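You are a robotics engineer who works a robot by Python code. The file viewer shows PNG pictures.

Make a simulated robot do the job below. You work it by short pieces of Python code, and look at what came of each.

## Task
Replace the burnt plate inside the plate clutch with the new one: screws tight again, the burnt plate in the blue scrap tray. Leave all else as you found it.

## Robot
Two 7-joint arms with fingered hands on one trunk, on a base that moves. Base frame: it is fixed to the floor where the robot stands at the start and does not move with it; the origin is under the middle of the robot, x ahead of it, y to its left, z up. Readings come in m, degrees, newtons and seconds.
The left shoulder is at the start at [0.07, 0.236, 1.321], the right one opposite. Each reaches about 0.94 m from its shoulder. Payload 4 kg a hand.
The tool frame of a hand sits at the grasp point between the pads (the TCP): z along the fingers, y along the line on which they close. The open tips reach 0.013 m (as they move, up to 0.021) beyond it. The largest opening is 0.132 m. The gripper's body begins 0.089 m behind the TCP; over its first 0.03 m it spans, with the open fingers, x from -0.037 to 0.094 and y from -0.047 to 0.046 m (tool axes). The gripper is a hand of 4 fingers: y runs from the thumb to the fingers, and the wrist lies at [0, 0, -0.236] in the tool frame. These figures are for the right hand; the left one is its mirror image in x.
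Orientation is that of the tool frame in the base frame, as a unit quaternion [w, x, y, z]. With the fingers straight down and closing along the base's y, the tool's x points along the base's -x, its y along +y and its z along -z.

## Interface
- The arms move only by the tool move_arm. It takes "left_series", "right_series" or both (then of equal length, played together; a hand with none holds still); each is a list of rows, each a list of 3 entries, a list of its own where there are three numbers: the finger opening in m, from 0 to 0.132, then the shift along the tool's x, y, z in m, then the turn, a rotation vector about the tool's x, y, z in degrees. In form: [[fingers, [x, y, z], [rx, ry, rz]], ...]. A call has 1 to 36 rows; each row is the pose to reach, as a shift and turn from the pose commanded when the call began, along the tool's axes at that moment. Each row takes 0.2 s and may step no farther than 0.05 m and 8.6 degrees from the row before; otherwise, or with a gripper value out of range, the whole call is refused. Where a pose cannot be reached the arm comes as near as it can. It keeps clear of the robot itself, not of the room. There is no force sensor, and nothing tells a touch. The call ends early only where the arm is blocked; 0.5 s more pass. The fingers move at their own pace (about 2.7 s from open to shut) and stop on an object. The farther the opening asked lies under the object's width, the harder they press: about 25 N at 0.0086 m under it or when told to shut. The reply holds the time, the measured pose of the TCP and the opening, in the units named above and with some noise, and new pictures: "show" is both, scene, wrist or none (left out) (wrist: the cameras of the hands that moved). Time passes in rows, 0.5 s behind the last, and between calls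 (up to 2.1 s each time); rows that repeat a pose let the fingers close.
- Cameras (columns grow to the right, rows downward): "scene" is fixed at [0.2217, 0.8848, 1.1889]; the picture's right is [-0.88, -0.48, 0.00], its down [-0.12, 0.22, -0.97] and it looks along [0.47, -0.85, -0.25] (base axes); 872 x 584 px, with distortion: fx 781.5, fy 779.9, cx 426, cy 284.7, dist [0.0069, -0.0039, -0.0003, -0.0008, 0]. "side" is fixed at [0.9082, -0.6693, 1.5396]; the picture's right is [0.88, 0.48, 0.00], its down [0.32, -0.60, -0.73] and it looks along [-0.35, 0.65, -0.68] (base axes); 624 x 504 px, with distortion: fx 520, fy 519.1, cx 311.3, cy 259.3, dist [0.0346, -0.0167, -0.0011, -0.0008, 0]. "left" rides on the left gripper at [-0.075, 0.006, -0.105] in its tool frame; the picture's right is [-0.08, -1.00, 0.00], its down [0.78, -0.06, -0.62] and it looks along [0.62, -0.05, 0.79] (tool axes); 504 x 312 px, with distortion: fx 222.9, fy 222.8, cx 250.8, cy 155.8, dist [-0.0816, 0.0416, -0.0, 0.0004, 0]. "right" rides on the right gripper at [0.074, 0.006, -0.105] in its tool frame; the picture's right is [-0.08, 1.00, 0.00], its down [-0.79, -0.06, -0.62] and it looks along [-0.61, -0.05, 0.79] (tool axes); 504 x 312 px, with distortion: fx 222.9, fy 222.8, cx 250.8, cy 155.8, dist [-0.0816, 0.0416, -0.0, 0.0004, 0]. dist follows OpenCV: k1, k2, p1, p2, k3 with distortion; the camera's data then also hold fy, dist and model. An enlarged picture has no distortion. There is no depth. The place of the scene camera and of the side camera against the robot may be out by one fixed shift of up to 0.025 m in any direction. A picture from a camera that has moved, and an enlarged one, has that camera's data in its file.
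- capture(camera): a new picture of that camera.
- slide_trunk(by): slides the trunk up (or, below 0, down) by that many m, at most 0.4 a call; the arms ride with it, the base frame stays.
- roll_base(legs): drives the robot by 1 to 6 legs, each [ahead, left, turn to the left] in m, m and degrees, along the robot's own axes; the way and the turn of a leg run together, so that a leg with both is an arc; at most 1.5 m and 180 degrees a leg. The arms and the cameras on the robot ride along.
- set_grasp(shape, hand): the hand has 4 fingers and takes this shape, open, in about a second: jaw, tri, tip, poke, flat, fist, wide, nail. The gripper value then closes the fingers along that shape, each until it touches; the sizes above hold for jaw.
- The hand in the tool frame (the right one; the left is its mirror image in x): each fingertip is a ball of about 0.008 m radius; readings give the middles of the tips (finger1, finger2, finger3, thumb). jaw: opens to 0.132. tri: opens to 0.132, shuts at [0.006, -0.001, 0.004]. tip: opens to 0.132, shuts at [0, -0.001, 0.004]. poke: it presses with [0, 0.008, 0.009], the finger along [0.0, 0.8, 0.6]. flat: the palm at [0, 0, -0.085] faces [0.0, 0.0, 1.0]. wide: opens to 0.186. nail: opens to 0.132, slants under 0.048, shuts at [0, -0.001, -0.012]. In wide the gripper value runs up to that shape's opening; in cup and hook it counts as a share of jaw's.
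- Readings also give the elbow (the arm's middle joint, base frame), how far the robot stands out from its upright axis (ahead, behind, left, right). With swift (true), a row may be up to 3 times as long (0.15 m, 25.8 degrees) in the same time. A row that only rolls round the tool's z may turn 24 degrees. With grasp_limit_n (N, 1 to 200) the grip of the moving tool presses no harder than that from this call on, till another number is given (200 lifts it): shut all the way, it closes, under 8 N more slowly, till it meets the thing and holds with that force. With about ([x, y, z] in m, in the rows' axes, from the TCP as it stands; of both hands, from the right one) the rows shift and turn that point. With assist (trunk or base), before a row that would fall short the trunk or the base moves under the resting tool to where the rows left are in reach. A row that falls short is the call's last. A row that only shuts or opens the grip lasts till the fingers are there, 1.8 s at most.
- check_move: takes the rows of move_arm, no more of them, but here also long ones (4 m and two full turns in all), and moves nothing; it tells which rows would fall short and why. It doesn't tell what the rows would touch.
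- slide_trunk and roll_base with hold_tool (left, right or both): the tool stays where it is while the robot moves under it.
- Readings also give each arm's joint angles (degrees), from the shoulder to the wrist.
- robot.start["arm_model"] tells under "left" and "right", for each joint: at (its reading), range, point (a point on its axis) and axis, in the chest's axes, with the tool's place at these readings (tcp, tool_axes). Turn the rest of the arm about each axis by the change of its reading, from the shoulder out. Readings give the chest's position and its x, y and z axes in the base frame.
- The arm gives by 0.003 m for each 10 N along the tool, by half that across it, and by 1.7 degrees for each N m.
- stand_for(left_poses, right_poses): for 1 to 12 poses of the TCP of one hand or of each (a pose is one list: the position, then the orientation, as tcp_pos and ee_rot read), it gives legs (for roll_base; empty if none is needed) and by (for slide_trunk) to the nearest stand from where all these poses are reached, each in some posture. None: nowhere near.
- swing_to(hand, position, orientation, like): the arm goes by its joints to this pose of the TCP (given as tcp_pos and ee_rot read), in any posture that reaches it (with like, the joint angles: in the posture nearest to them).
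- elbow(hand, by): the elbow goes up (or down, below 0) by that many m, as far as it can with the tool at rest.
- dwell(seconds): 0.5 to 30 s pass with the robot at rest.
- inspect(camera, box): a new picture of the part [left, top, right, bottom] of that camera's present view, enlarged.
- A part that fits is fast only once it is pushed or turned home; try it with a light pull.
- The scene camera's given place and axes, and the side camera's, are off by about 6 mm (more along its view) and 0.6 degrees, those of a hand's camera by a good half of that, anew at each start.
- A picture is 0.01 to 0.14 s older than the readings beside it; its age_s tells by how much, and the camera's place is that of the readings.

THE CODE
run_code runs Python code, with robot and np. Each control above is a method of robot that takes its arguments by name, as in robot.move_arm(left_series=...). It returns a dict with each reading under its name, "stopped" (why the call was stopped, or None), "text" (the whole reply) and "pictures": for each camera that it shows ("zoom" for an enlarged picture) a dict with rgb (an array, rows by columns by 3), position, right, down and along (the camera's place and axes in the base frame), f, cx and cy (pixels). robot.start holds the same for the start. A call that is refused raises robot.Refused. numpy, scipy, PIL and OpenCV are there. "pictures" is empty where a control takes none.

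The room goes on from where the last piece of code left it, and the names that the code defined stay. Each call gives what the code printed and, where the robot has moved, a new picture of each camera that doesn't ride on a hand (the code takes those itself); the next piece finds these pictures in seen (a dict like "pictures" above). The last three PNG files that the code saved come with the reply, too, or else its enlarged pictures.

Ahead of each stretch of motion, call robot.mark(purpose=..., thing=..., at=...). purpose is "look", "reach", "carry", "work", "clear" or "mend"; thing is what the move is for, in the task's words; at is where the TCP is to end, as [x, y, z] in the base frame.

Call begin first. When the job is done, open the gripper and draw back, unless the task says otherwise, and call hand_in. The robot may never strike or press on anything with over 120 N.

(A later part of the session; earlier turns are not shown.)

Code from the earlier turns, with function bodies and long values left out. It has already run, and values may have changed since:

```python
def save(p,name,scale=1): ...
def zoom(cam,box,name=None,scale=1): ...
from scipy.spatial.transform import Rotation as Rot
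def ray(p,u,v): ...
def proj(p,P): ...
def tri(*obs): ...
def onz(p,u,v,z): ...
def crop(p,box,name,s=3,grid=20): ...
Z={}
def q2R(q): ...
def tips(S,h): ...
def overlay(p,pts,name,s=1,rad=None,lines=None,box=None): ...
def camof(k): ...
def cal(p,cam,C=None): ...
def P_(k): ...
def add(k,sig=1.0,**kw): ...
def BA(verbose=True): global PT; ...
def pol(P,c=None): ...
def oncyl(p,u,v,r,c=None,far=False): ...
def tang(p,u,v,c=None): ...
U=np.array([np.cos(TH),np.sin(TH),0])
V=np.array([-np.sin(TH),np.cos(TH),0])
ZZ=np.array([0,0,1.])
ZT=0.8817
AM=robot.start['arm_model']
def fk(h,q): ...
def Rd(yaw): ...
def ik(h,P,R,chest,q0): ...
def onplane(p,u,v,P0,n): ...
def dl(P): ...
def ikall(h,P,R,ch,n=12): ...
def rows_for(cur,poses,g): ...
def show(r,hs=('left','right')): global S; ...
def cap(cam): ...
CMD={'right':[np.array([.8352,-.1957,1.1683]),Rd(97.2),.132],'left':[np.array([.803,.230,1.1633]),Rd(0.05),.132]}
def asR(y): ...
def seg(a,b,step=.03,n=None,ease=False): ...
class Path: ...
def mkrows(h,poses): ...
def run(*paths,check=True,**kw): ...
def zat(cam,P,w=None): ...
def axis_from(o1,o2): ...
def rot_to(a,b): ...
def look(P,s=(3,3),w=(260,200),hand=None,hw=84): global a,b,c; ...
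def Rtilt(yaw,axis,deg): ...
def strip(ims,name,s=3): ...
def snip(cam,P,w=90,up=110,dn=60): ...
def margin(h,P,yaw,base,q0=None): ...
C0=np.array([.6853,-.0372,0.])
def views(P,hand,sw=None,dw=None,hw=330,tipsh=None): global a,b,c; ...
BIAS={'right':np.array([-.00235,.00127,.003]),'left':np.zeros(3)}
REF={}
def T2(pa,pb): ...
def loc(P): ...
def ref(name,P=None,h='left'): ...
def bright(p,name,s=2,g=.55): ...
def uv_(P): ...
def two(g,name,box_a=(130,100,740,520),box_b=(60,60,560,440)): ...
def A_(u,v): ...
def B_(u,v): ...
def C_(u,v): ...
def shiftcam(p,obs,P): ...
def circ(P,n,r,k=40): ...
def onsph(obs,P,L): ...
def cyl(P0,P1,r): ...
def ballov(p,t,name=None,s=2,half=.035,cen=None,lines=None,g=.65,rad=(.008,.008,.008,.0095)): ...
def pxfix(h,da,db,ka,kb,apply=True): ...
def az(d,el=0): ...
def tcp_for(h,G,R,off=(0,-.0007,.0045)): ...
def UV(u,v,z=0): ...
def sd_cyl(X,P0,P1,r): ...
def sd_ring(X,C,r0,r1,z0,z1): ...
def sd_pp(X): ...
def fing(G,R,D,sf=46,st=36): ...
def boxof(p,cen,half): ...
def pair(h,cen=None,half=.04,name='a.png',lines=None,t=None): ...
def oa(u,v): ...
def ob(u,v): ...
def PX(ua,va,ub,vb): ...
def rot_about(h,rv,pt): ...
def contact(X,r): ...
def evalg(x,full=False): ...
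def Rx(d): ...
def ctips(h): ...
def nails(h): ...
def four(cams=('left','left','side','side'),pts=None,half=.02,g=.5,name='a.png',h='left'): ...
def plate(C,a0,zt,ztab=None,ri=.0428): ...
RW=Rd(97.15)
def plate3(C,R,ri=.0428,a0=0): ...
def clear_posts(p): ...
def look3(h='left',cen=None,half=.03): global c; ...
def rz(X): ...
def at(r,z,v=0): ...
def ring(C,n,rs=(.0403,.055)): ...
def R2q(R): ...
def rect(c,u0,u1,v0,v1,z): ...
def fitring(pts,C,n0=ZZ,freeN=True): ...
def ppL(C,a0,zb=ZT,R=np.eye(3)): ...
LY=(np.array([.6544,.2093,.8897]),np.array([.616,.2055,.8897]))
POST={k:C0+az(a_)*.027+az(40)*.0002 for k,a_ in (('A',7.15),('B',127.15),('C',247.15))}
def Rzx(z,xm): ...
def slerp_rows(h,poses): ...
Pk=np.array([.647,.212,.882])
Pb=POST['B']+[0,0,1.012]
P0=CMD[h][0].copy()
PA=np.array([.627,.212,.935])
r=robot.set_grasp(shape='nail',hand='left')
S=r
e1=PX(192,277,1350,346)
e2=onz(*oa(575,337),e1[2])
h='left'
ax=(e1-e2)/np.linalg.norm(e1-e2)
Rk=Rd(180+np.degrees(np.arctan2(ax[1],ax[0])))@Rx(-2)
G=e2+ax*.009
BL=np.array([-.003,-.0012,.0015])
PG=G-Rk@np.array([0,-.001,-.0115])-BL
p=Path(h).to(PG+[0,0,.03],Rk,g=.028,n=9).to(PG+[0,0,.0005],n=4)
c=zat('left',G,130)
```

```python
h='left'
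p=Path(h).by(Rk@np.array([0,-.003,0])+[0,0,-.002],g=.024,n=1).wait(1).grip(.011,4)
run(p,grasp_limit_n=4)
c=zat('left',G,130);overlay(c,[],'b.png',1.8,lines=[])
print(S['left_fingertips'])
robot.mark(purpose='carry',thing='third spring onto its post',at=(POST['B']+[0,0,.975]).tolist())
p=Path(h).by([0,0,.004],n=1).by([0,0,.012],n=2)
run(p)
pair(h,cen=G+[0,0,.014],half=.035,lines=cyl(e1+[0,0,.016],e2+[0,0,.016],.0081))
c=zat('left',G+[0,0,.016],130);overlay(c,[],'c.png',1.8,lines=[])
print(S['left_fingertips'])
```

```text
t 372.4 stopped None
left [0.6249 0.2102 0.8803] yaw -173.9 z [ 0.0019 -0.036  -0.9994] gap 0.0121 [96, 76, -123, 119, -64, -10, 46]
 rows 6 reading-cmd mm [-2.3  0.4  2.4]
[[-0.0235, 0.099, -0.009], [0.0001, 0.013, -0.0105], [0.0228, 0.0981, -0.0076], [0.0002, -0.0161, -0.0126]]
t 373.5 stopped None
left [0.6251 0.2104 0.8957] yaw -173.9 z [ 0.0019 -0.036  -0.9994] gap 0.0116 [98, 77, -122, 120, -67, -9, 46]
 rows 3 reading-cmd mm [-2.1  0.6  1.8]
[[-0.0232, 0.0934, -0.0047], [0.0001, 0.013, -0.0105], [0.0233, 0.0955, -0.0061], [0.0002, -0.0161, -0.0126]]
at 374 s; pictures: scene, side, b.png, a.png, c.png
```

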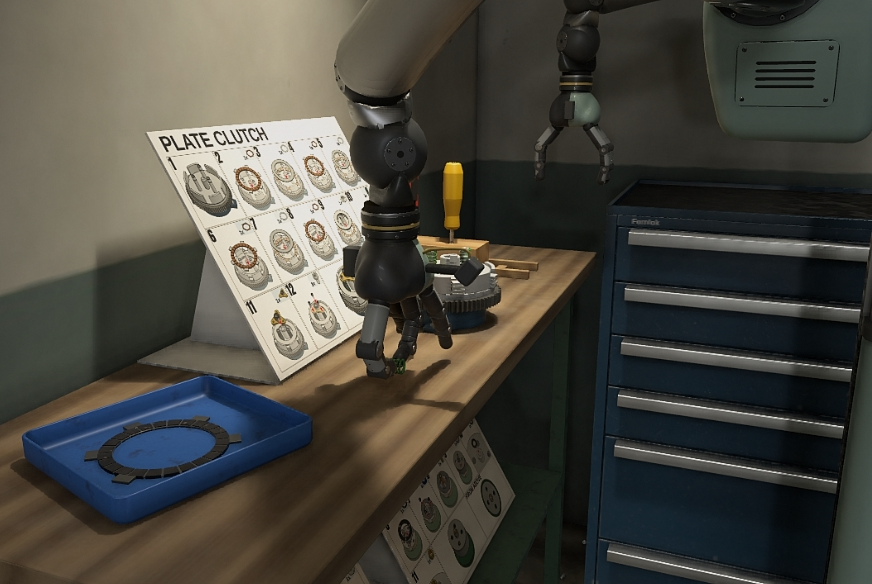

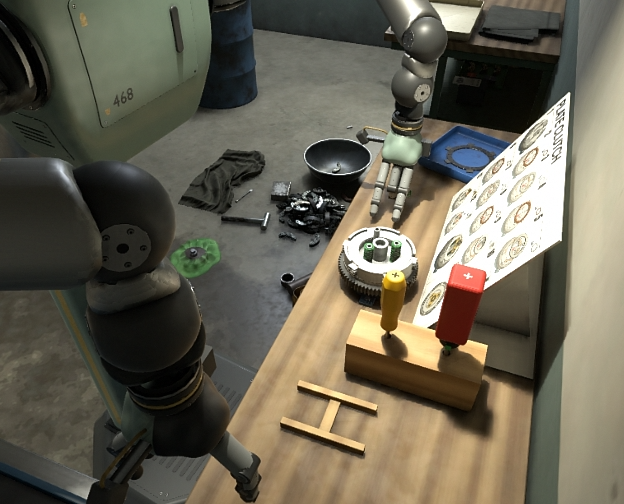

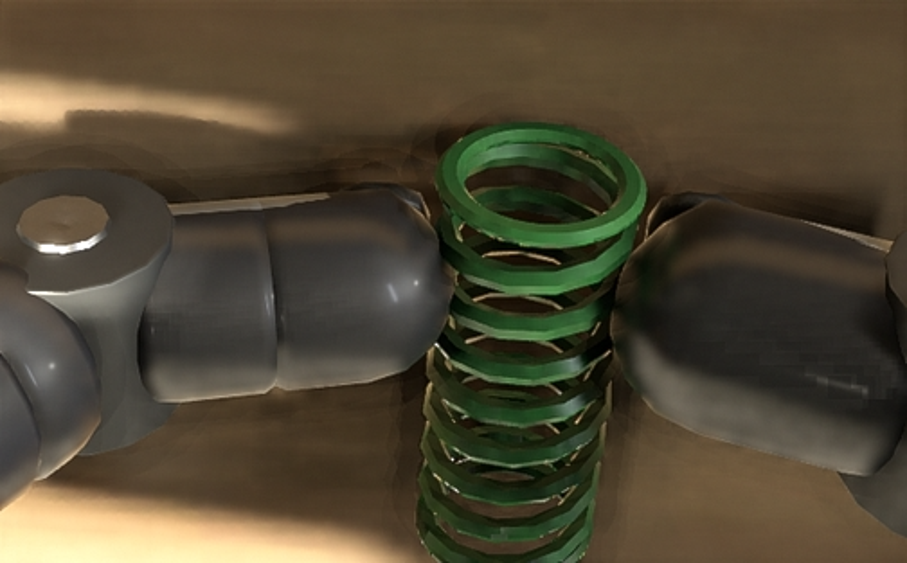

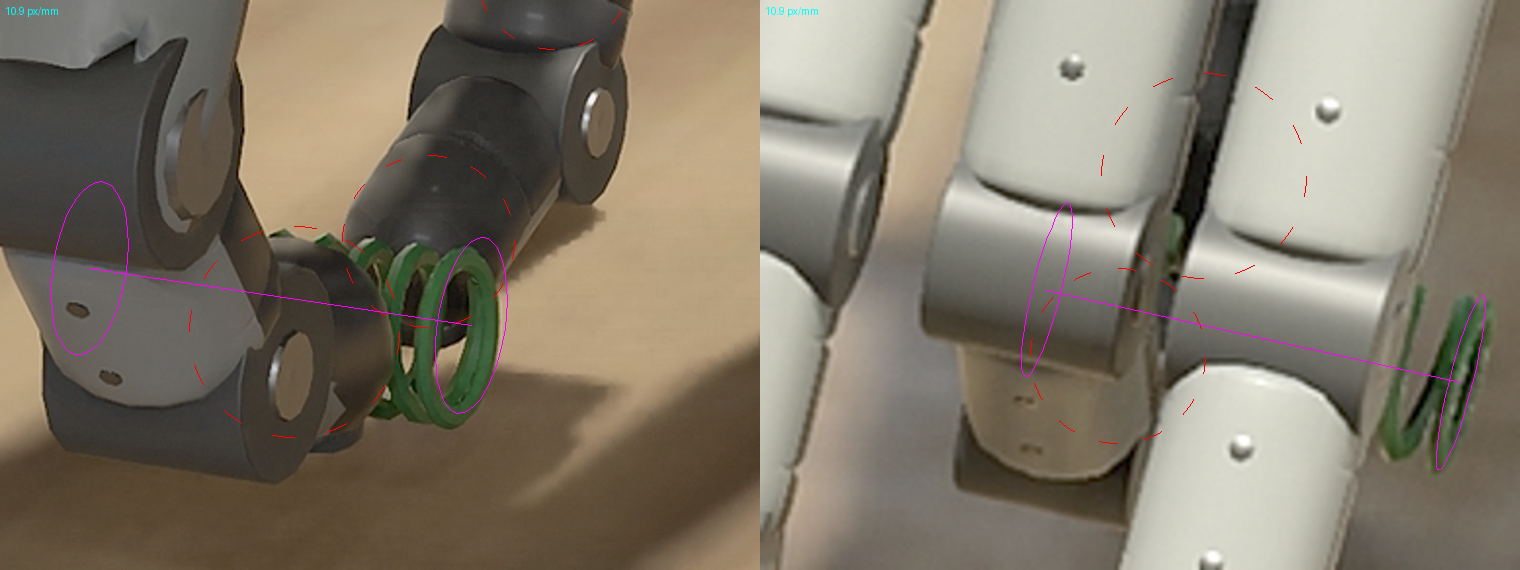

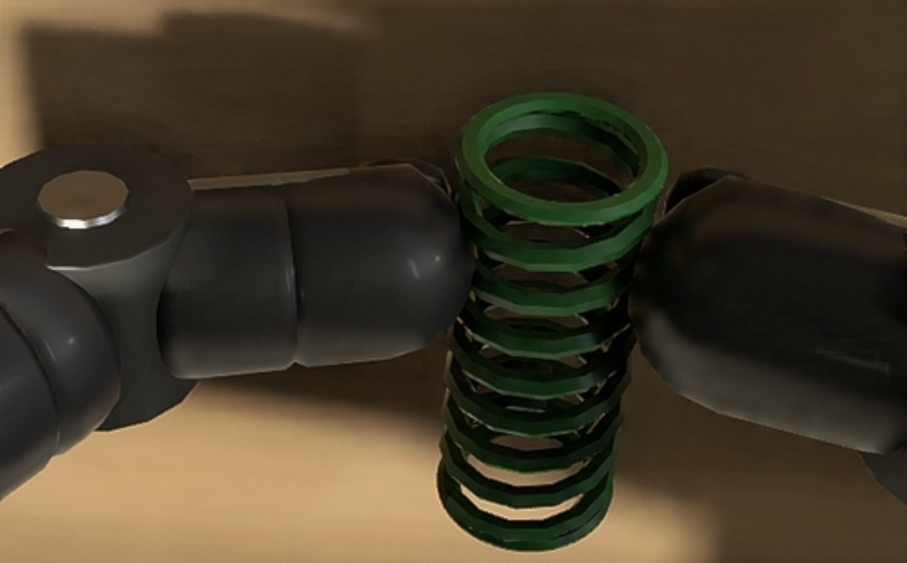

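```python
h='left'
top=onz(*oa(458,338),e2[2]+.0155);bot=PX(*[float(x) for x in (88,272,1467,384)]) if False else e1+[.0005,.0003,.0155]
print(top-e2)
top=e2+[.0003,.0015,.0155]
P0,R0,_=CMD[h];Hr=P0+BL
ot,ob_=R0.T@(top-Hr),R0.T@(bot-Hr);print(ot,ob_)
Rb=Rzx(az(-88),ZZ)
axw=Rb@(ot-ob_);axw/=np.linalg.norm(axw);Rb=Rot.from_rotvec(np.cross(axw,ZZ)).as_matrix()@Rb
B=np.array([POST['B'][0],POST['B'][1],.985])
PT=B-Rb@ob_-BIAS[h]
p=Path(h).curve([P0+[0,0,.10],PT+[-.03,.13,.03],PT+[0,.01,.02]],PT,Rb,step=.03,rot=(.12,.92),v0=.6,v1=.3)
def hand_pts(P,R,s=-1):
    T=np.array([[0,0,-.10],[0,0,-.14],[0,0,-.236],[s*.075,0,-.105],[.023,.1,-.008],[-.023,.1,-.008],[0,-.045,-.04],[0,0,-.01]]);r=np.array([.05,.05,.06,.025,.01,.01,.014,.012])
    return P+T@R.T,r
nP=np.array([-.26,0,.151])/np.hypot(.26,.151)
for P,R,g in p.p:
    X,r=hand_pts(P,R);dP=((X@U-.76)*nP[0]+(X[:,2]-.885)*nP[2]-r).min();dB=(X[:,2]-r-ZT).min()
    dC=(np.minimum(sd_ring(X,C0,0,.07,.88,.956),sd_ring(X,C0,0,.036,.88,.978))-r).min()
    print((P+R@ob_).round(3),round(dP,3),round(dB,3),round(dC,3))
print(robot.check_move(left_series=mkrows(h,p.p))['text'])
```

```text
[0.0001 0.0023 0.0155]
[-0.0085  0.0004 -0.0081] [ 0.0305  0.0016 -0.008 ]
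[0.658 0.211 0.914] 0.084 0.022 0.072
[0.658 0.209 0.928] 0.091 0.036 0.07
[0.659 0.207 0.941] 0.094 0.051 0.068
[0.66  0.202 0.954] 0.096 0.068 0.066
[0.661 0.194 0.967] 0.097 0.083 0.067
[0.663 0.181 0.978] 0.097 0.097 0.071
[0.664 0.166 0.988] 0.096 0.109 0.075
[0.666 0.149 0.995] 0.093 0.119 0.078
[0.667 0.13  1.   ] 0.089 0.127 0.08
[0.669 0.11  1.003] 0.083 0.132 0.08
[0.67  0.089 1.004] 0.077 0.135 0.078
[0.671 0.069 1.004] 0.071 0.136 0.07
[0.672 0.05  1.002] 0.064 0.128 0.06
[0.672 0.032 1.   ] 0.058 0.118 0.048
[0.672 0.016 0.996] 0.051 0.107 0.04
[0.671 0.001 0.992] 0.045 0.092 0.033
[ 0.671 -0.009  0.988] 0.041 0.077 0.028
[ 0.672 -0.014  0.983] 0.039 0.072 0.024
every row is in reach
left fingertips at the last pose, as now bent (base frame): [[0.762, -0.014, 1.035], [0.681, -0.011, 1.015], [0.762, -0.013, 0.989], [0.651, -0.011, 1.016]]
at 374 s; pictures: scene, side
```

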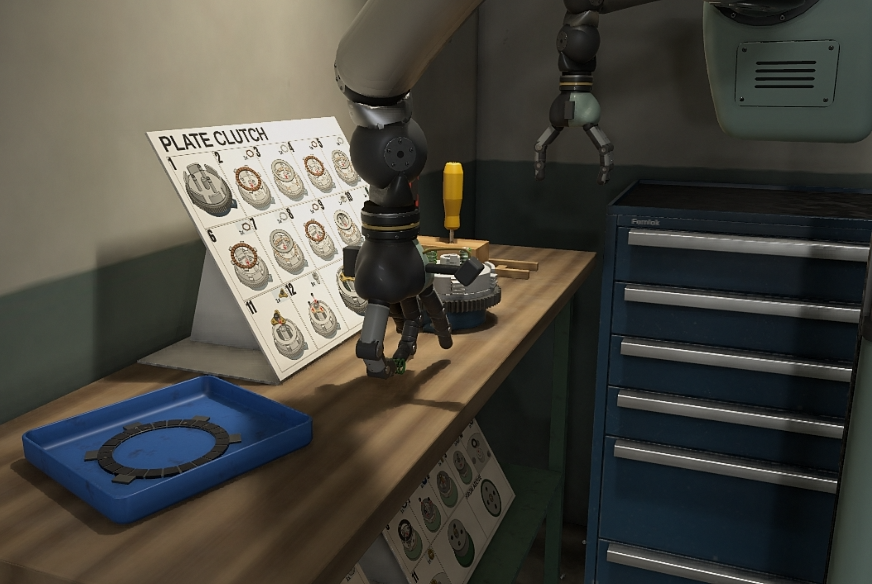

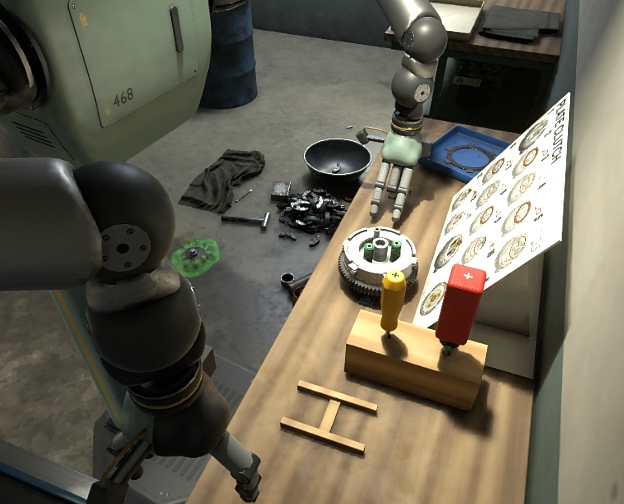

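```python
run(p)
pair(h,cen=B+[0,0,.012],half=.04,lines=cyl(B,B+[0,0,.039],.0081))
c=zat('left',B+[0,0,.015],130);overlay(c,[],'c.png',1.8,lines=cyl(B,B+[0,0,.039],.0081));print(S['left_elbow'])
```

```text
t 377.6 stopped None
left [ 0.6696 -0.0214  1.0153] yaw -87.9 z [ 0.036  -0.9994  0.0014] gap 0.0115 [47, 72, -90, 104, 2, 57, 141]
 rows 18 reading-cmd mm [-1.5  0.4  1.7]
[0.4217, 0.3774, 1.2282]
at 378 s; pictures: scene, side, a.png, c.png
```

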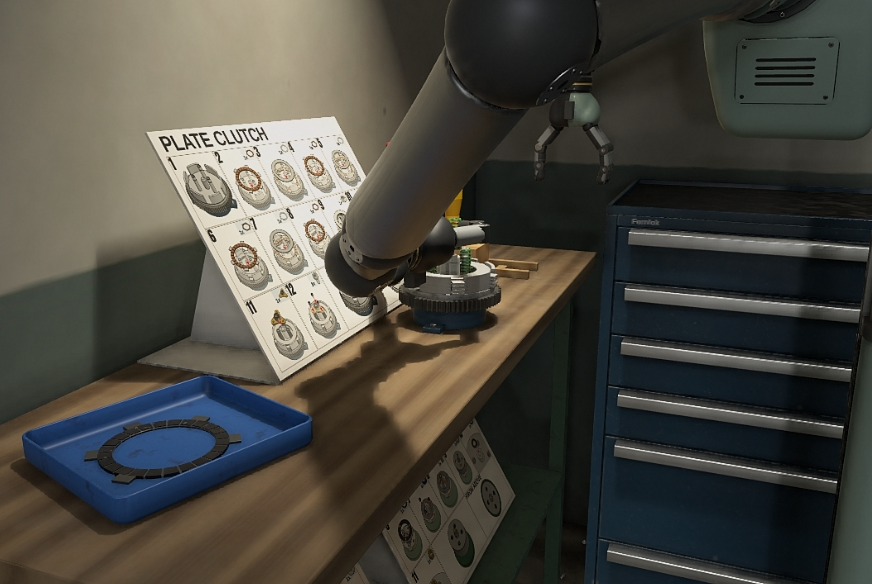

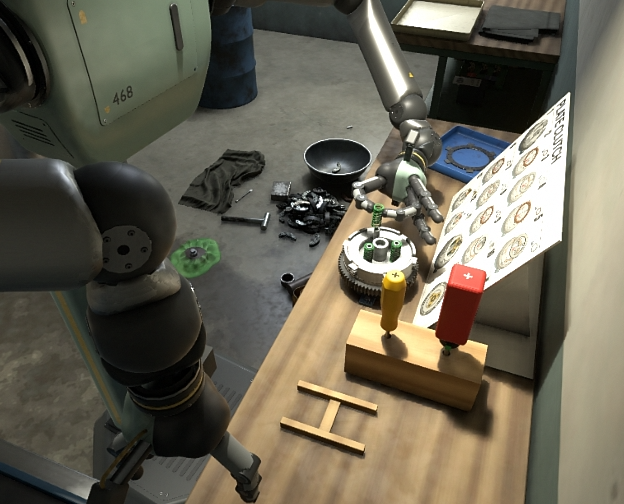

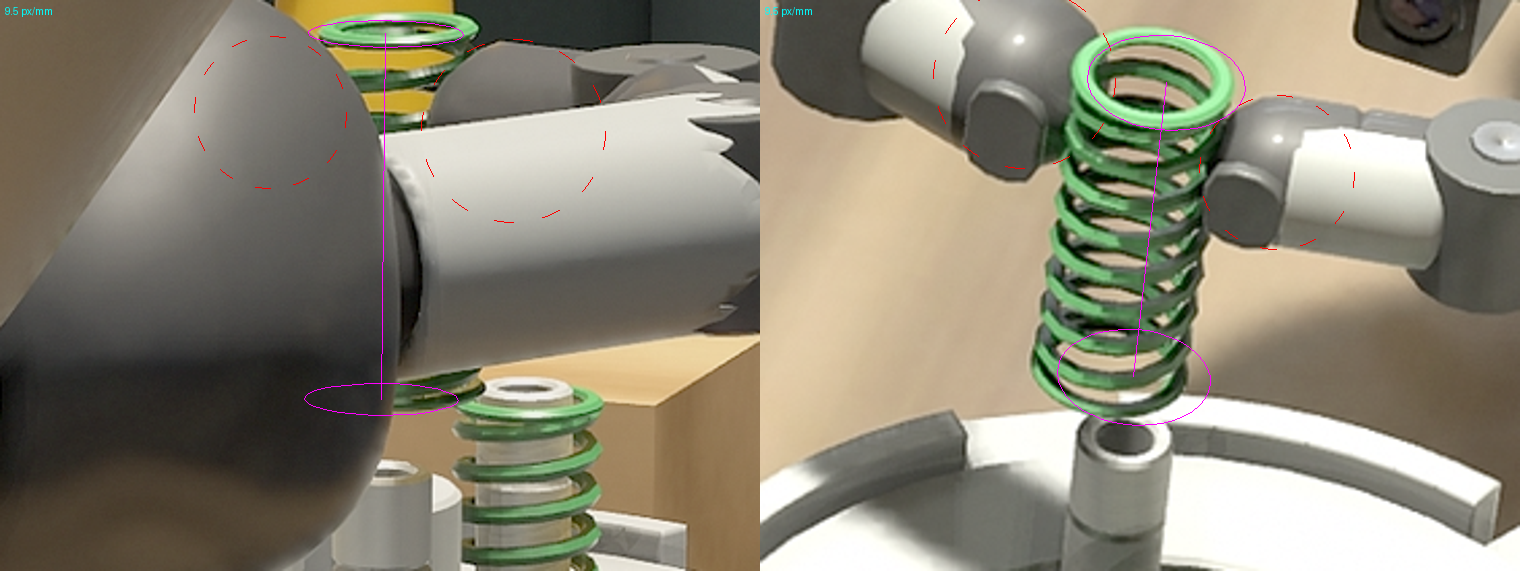

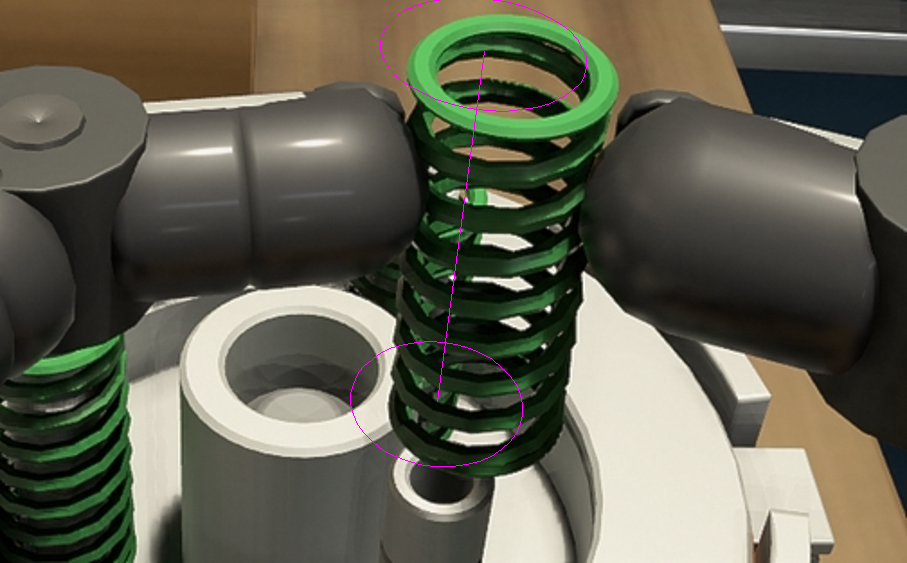

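```python
h='left'
tp=PX(397,30,1152,77);bt=PX(408,394,1109,367);print((bt-B)*1000,(tp-B)*1000)
dn=(tp-bt)/np.linalg.norm(tp-bt)
P,R=rot_about(h,np.cross(dn,ZZ),bt);d=B-bt+[0,0,-.004]
p=Path(h).to(P+d,R,n=2).wait(1).by([0,0,-.009],n=3)
run(p)
B2=B-[0,0,.013]
pair(h,cen=B2+[0,0,.015],half=.04,lines=cyl(B2,B2+[0,0,.039],.0081))
```

```text
[ 0.6678 -0.0159  1.0244] err 0.15
[ 0.6664 -0.0162  0.9857] err 0.07
[-2.728  -0.6518  0.745 ] [-1.3231 -0.3154 39.4487]
t 379.0 stopped None
left [ 0.6699 -0.0226  1.0015] yaw -87.9 z [ 0.036  -0.9993 -0.01  ] gap 0.0115 [50, 71, -94, 102, 4, 57, 139]
 rows 6 reading-cmd mm [-2.9 -1.2  1.7]
at 379 s; pictures: scene, side, a.png
```

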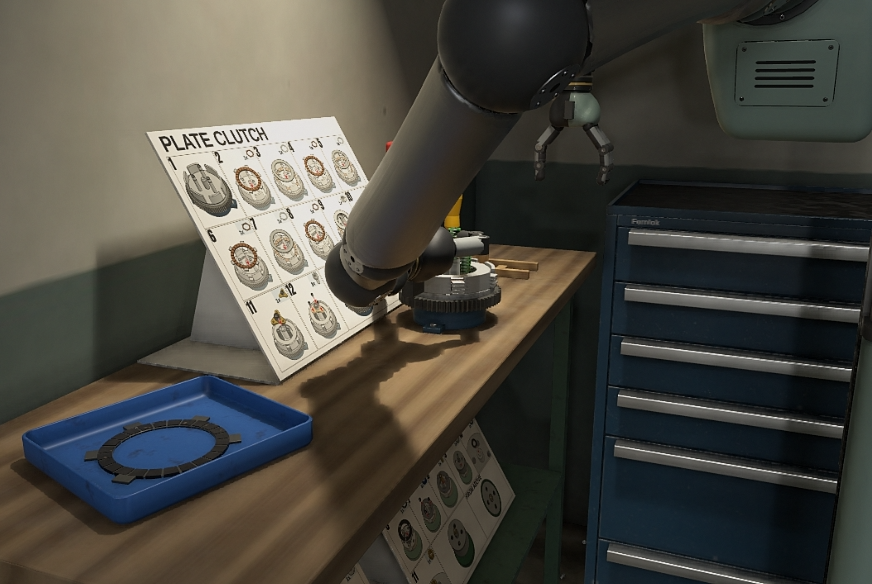

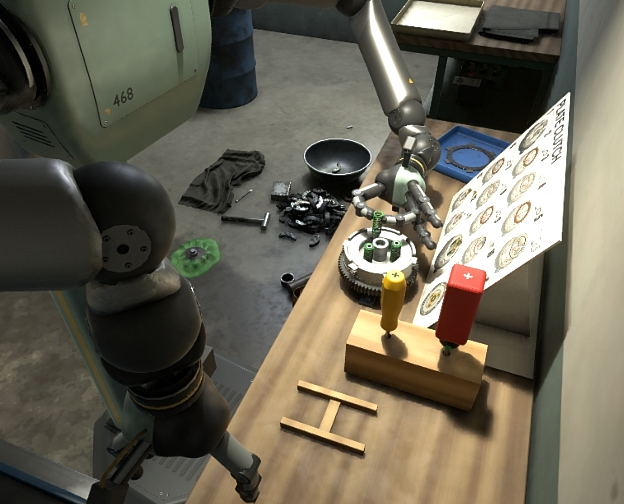

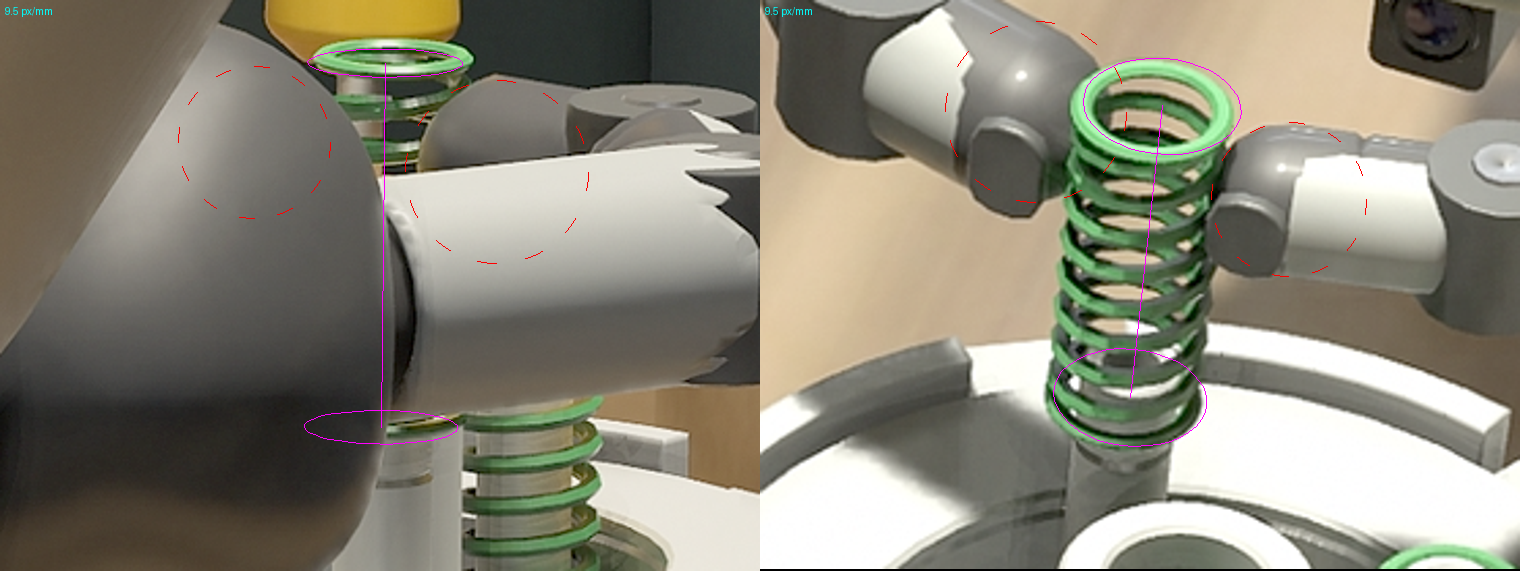

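```python
h='left'
p=Path(h).by(U*.0007+[0,0,-.028],n=5).grip(.027,3)
run(p)
robot.mark(purpose='clear',thing='third spring',at=(CMD[h][0]+[0,.05,.05]).tolist())
p=Path(h).by([0,0,.022],n=2).by([-.01,.03,.025],n=2)
run(p)
b=zat('side',C0+[0,0,.96],115);bright(b,'c.png',2,.7)
c=zat('left',C0+[0,0,.96],220);bright(c,'b.png',2.2,.8)
```

```text
t 381.9 stopped None
left [ 0.6721 -0.0198  0.9722] yaw -88.1 z [ 0.034  -0.9994 -0.0099] gap 0.0272 [48, 68, -94, 98, 5, 58, 138]
 rows 8 reading-cmd mm [-1.4  1.6  0.4]
t 383.1 stopped None
left [0.6607 0.0094 1.0203] yaw -87.9 z [ 0.036  -0.9993 -0.0119] gap 0.0272 [49, 76, -92, 104, 3, 60, 140]
 rows 4 reading-cmd mm [-2.8  0.8  1.5]
at 383 s; pictures: scene, side, c.png, b.png
```

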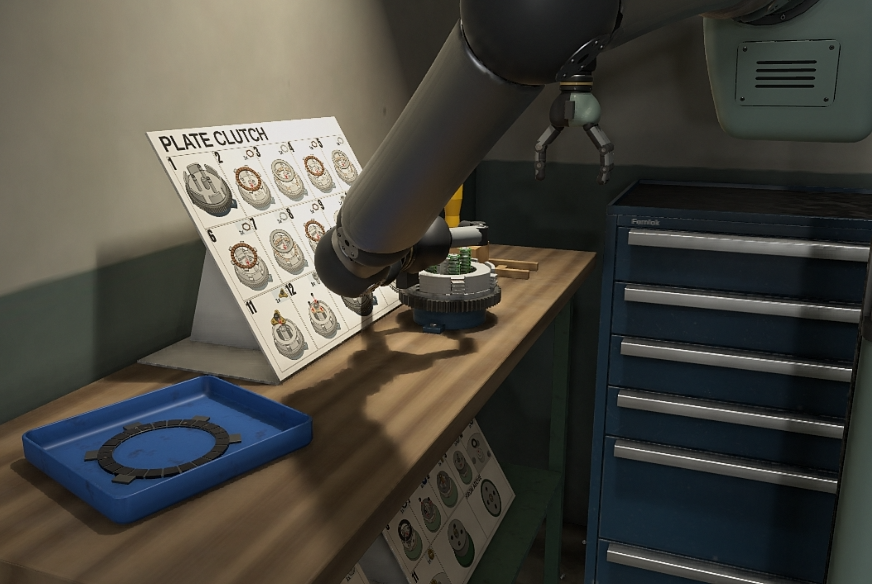

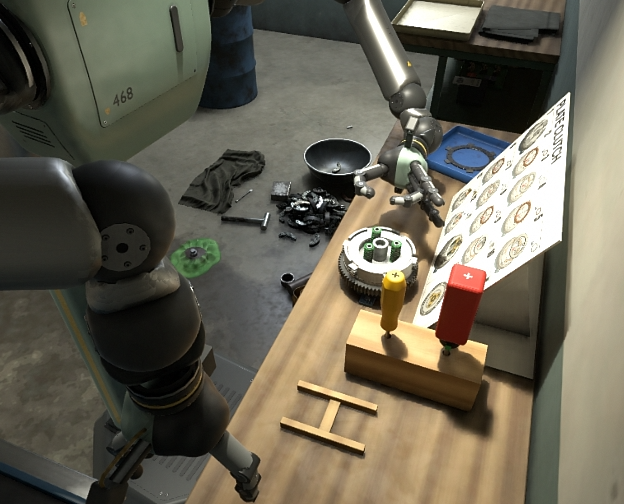

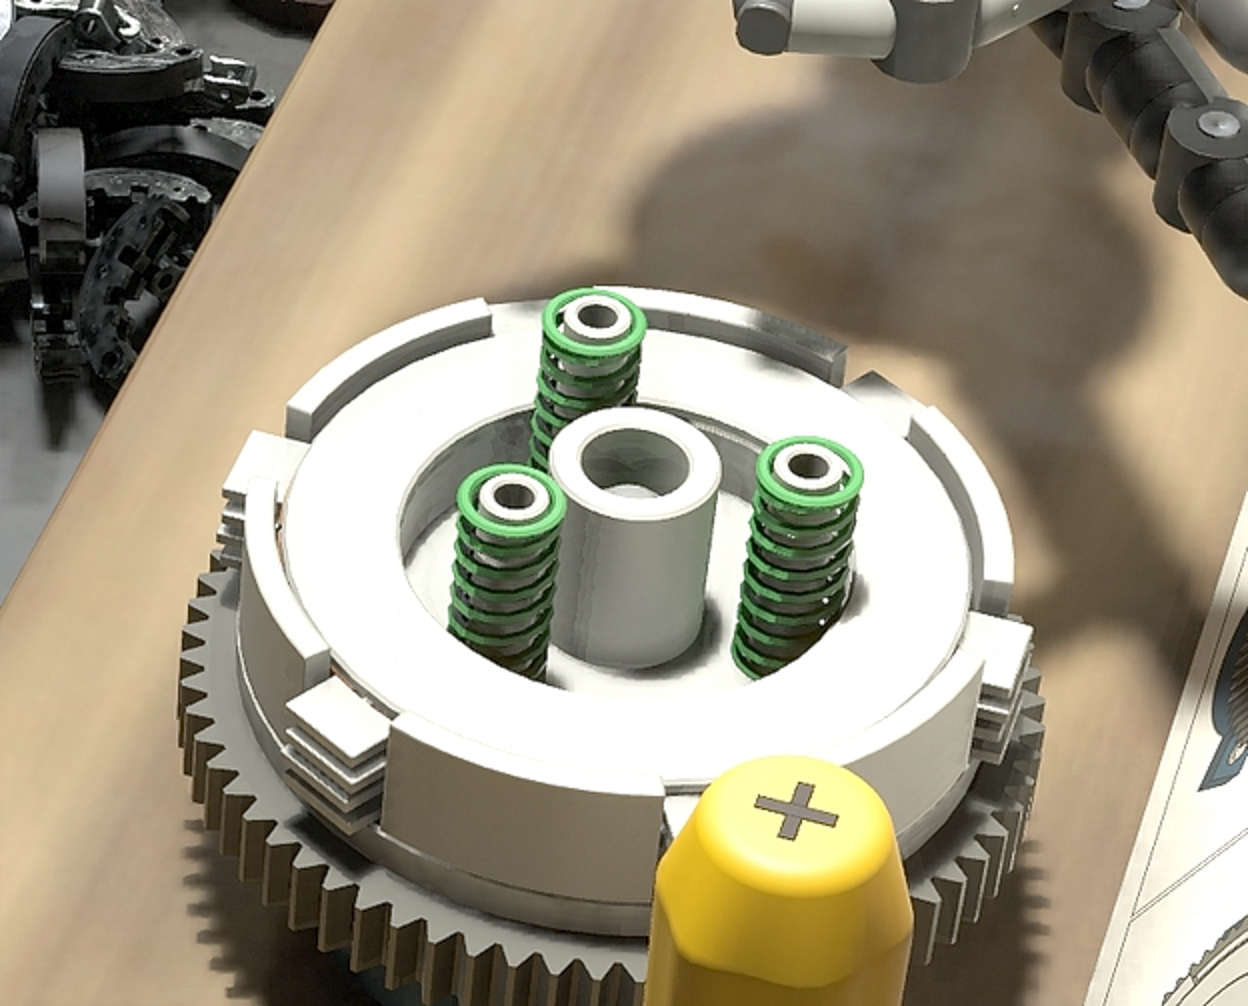

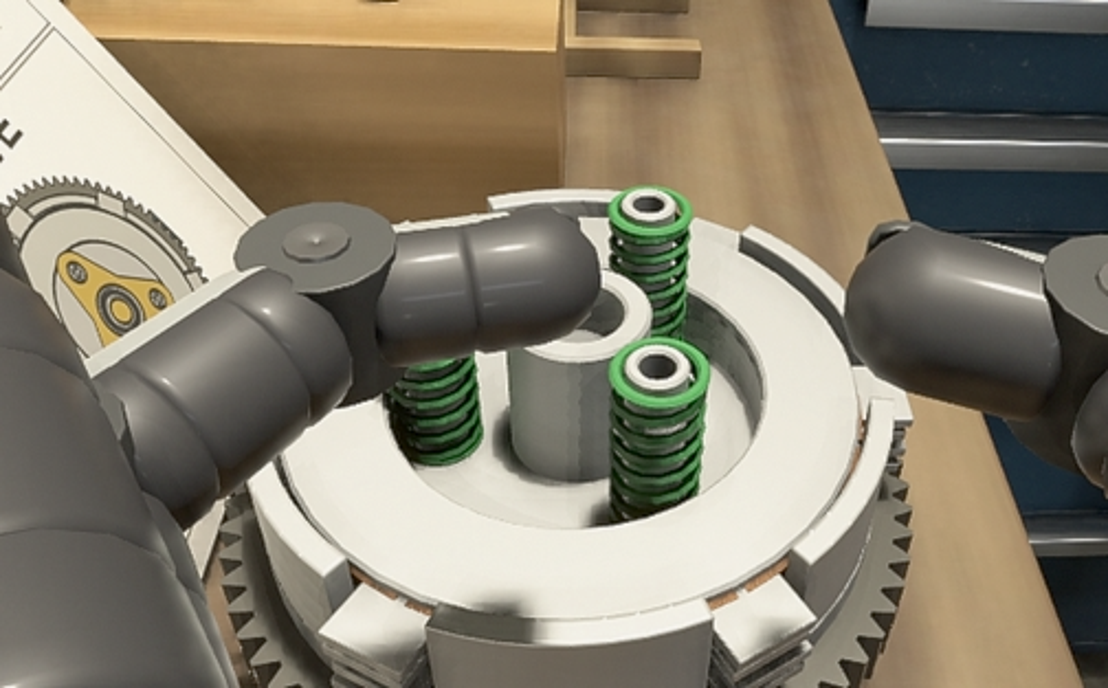

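```python
import os;print(sorted(os.listdir('.')))
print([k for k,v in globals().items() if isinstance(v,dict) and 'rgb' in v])
print('Z',list(Z.keys()),'REF',list(REF.keys()))
c=cal(cap('right'),'right');bright(c,'a.png',2.5,.5)
z=cal(zoom('scene',[400,360,736,584]),'scene');bright(z,'b.png',1.7,.4)
print(S['robot x, y, heading'],S['stands out'],S['right_elbow'])
print(robot.start['text'][:3000])
```

```text
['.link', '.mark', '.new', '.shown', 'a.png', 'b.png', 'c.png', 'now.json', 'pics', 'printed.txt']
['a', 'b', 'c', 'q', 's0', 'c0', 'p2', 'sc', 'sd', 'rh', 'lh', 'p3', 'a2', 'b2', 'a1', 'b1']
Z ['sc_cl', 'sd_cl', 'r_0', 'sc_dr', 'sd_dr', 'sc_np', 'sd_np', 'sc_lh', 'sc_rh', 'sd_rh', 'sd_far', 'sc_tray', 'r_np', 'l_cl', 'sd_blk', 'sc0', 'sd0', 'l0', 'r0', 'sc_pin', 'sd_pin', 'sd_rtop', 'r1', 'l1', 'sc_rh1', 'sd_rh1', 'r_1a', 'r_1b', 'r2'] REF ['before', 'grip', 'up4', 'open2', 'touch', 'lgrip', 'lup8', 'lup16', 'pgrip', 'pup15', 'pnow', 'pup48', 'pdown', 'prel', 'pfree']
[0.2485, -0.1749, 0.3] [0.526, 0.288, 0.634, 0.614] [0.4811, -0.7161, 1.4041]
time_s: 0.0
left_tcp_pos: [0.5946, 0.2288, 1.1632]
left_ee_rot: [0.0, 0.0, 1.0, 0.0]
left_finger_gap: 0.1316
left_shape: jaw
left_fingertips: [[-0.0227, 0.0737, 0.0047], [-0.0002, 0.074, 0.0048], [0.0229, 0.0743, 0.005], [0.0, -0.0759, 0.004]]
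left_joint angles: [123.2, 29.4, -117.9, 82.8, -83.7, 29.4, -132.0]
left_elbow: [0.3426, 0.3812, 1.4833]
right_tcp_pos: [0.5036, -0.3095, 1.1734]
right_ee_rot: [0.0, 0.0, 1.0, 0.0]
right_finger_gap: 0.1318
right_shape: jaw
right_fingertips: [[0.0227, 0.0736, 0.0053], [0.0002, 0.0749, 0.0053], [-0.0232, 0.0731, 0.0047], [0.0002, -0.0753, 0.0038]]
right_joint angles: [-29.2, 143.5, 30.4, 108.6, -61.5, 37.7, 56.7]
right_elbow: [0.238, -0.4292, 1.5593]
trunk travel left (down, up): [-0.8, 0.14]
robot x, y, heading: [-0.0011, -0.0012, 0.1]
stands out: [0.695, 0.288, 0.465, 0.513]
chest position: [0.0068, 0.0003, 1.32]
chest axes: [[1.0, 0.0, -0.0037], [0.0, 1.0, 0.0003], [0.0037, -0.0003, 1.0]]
at 383 s; pictures: a.png, b.png
```

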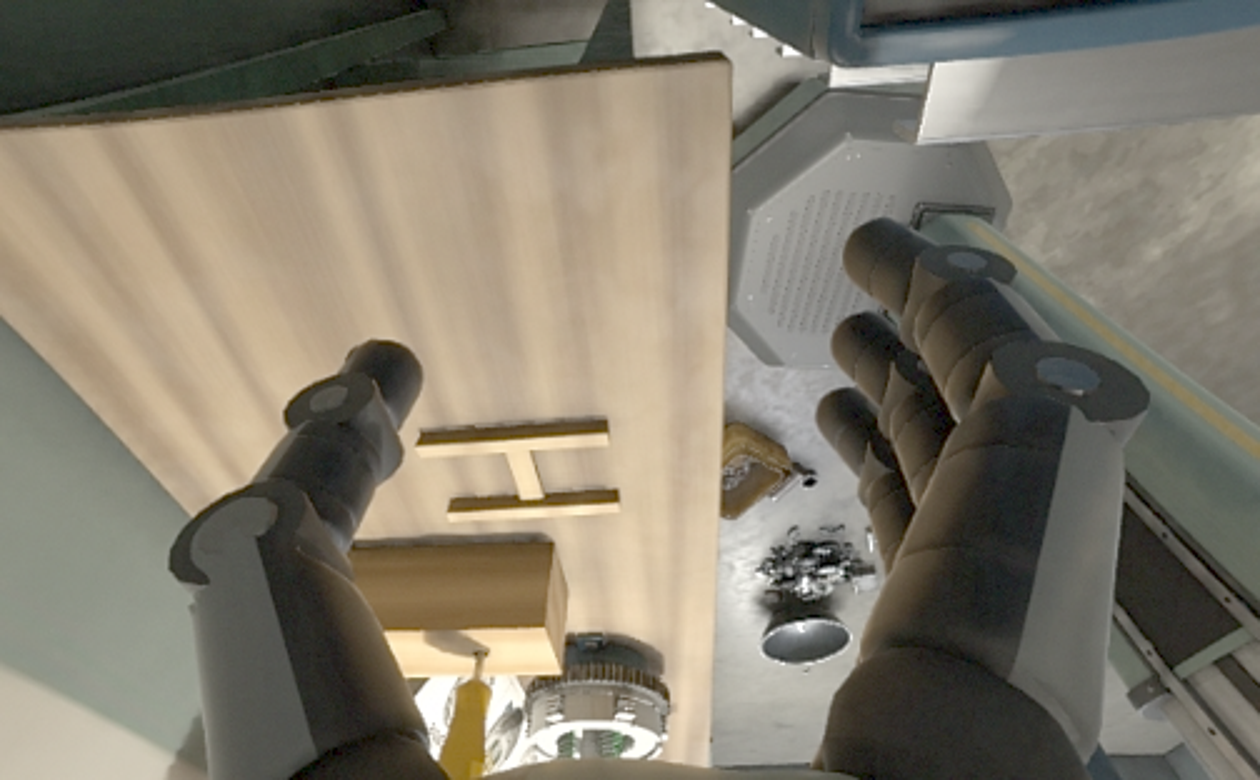

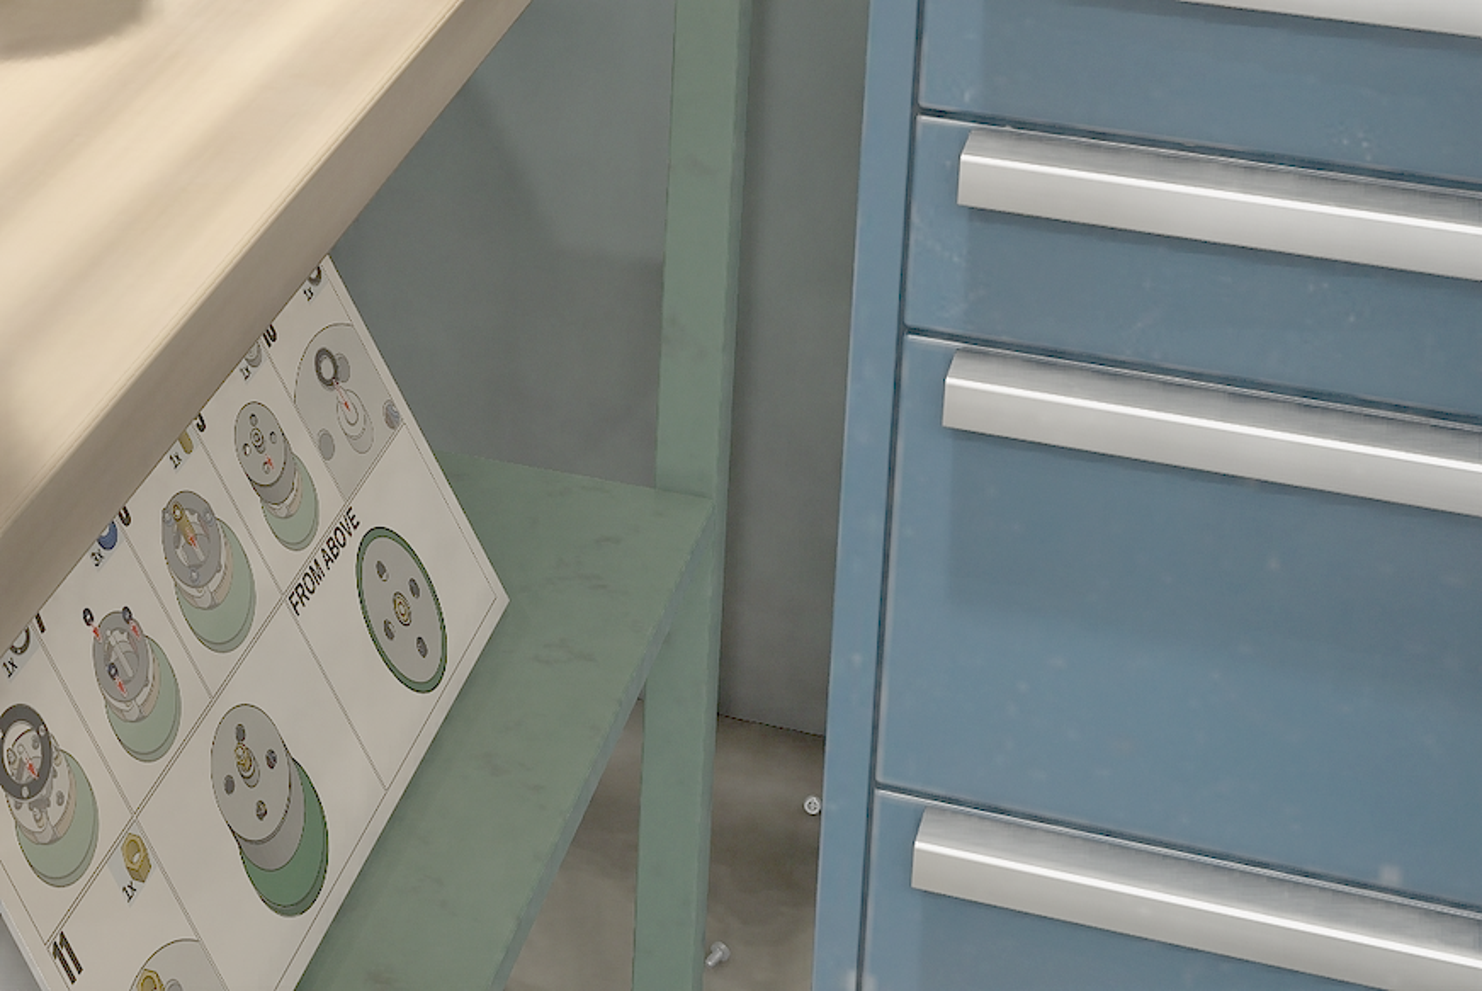

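```python
h='right'
RL=Rot.from_rotvec(U*np.radians(-36)).as_matrix()@RW
print('tool z UV',RL[:,2]@U,RL[:,2]@V)
PL=UV(.75,-.92,.93)
pr=Path(h).curve([UV(.68,-.75,1.03)],PL,RL,g=.186,step=.045)
h='left'
pl=Path(h).curve([CMD[h][0]+[-.02,.03,.03]],np.array([.60,.13,1.03]),Rd(175),g=.03,step=.03)
print(len(pl.p),len(pr.p))
robot.mark(purpose='look',thing='fallen lifter and screws',at=PL.tolist())
run(pl,pr)
c=cal(cap('right'),'right');bright(c,'a.png',2.5,.45)
WELL=[c]
z=zat('right',UV(.75,-.82,0),200);bright(z,'b.png',2.8,.4);WELL.append(z)
```

```text
tool z UV -1.0357934862168424e-17 -0.5877852522924731
15 11
t 386.6 stopped None
left [0.5989 0.1295 1.0323] yaw 174.6 z [-0.0061 -0.0017 -1.    ] gap 0.0284 [123, 69, -122, 140, -81, 7, 63]
right [ 0.8538 -0.8188  0.9285] yaw 96.9 z [ 0.0715 -0.582  -0.8101] gap 0.1849 [92, 46, -125, 57, -66, -17, -82]
 rows 15 reading-cmd mm [-1.1 -0.5  2.3]
 rows 15 reading-cmd mm [-4.9  0.7 -1.5]
at 387 s; pictures: scene, side, a.png, b.png
```

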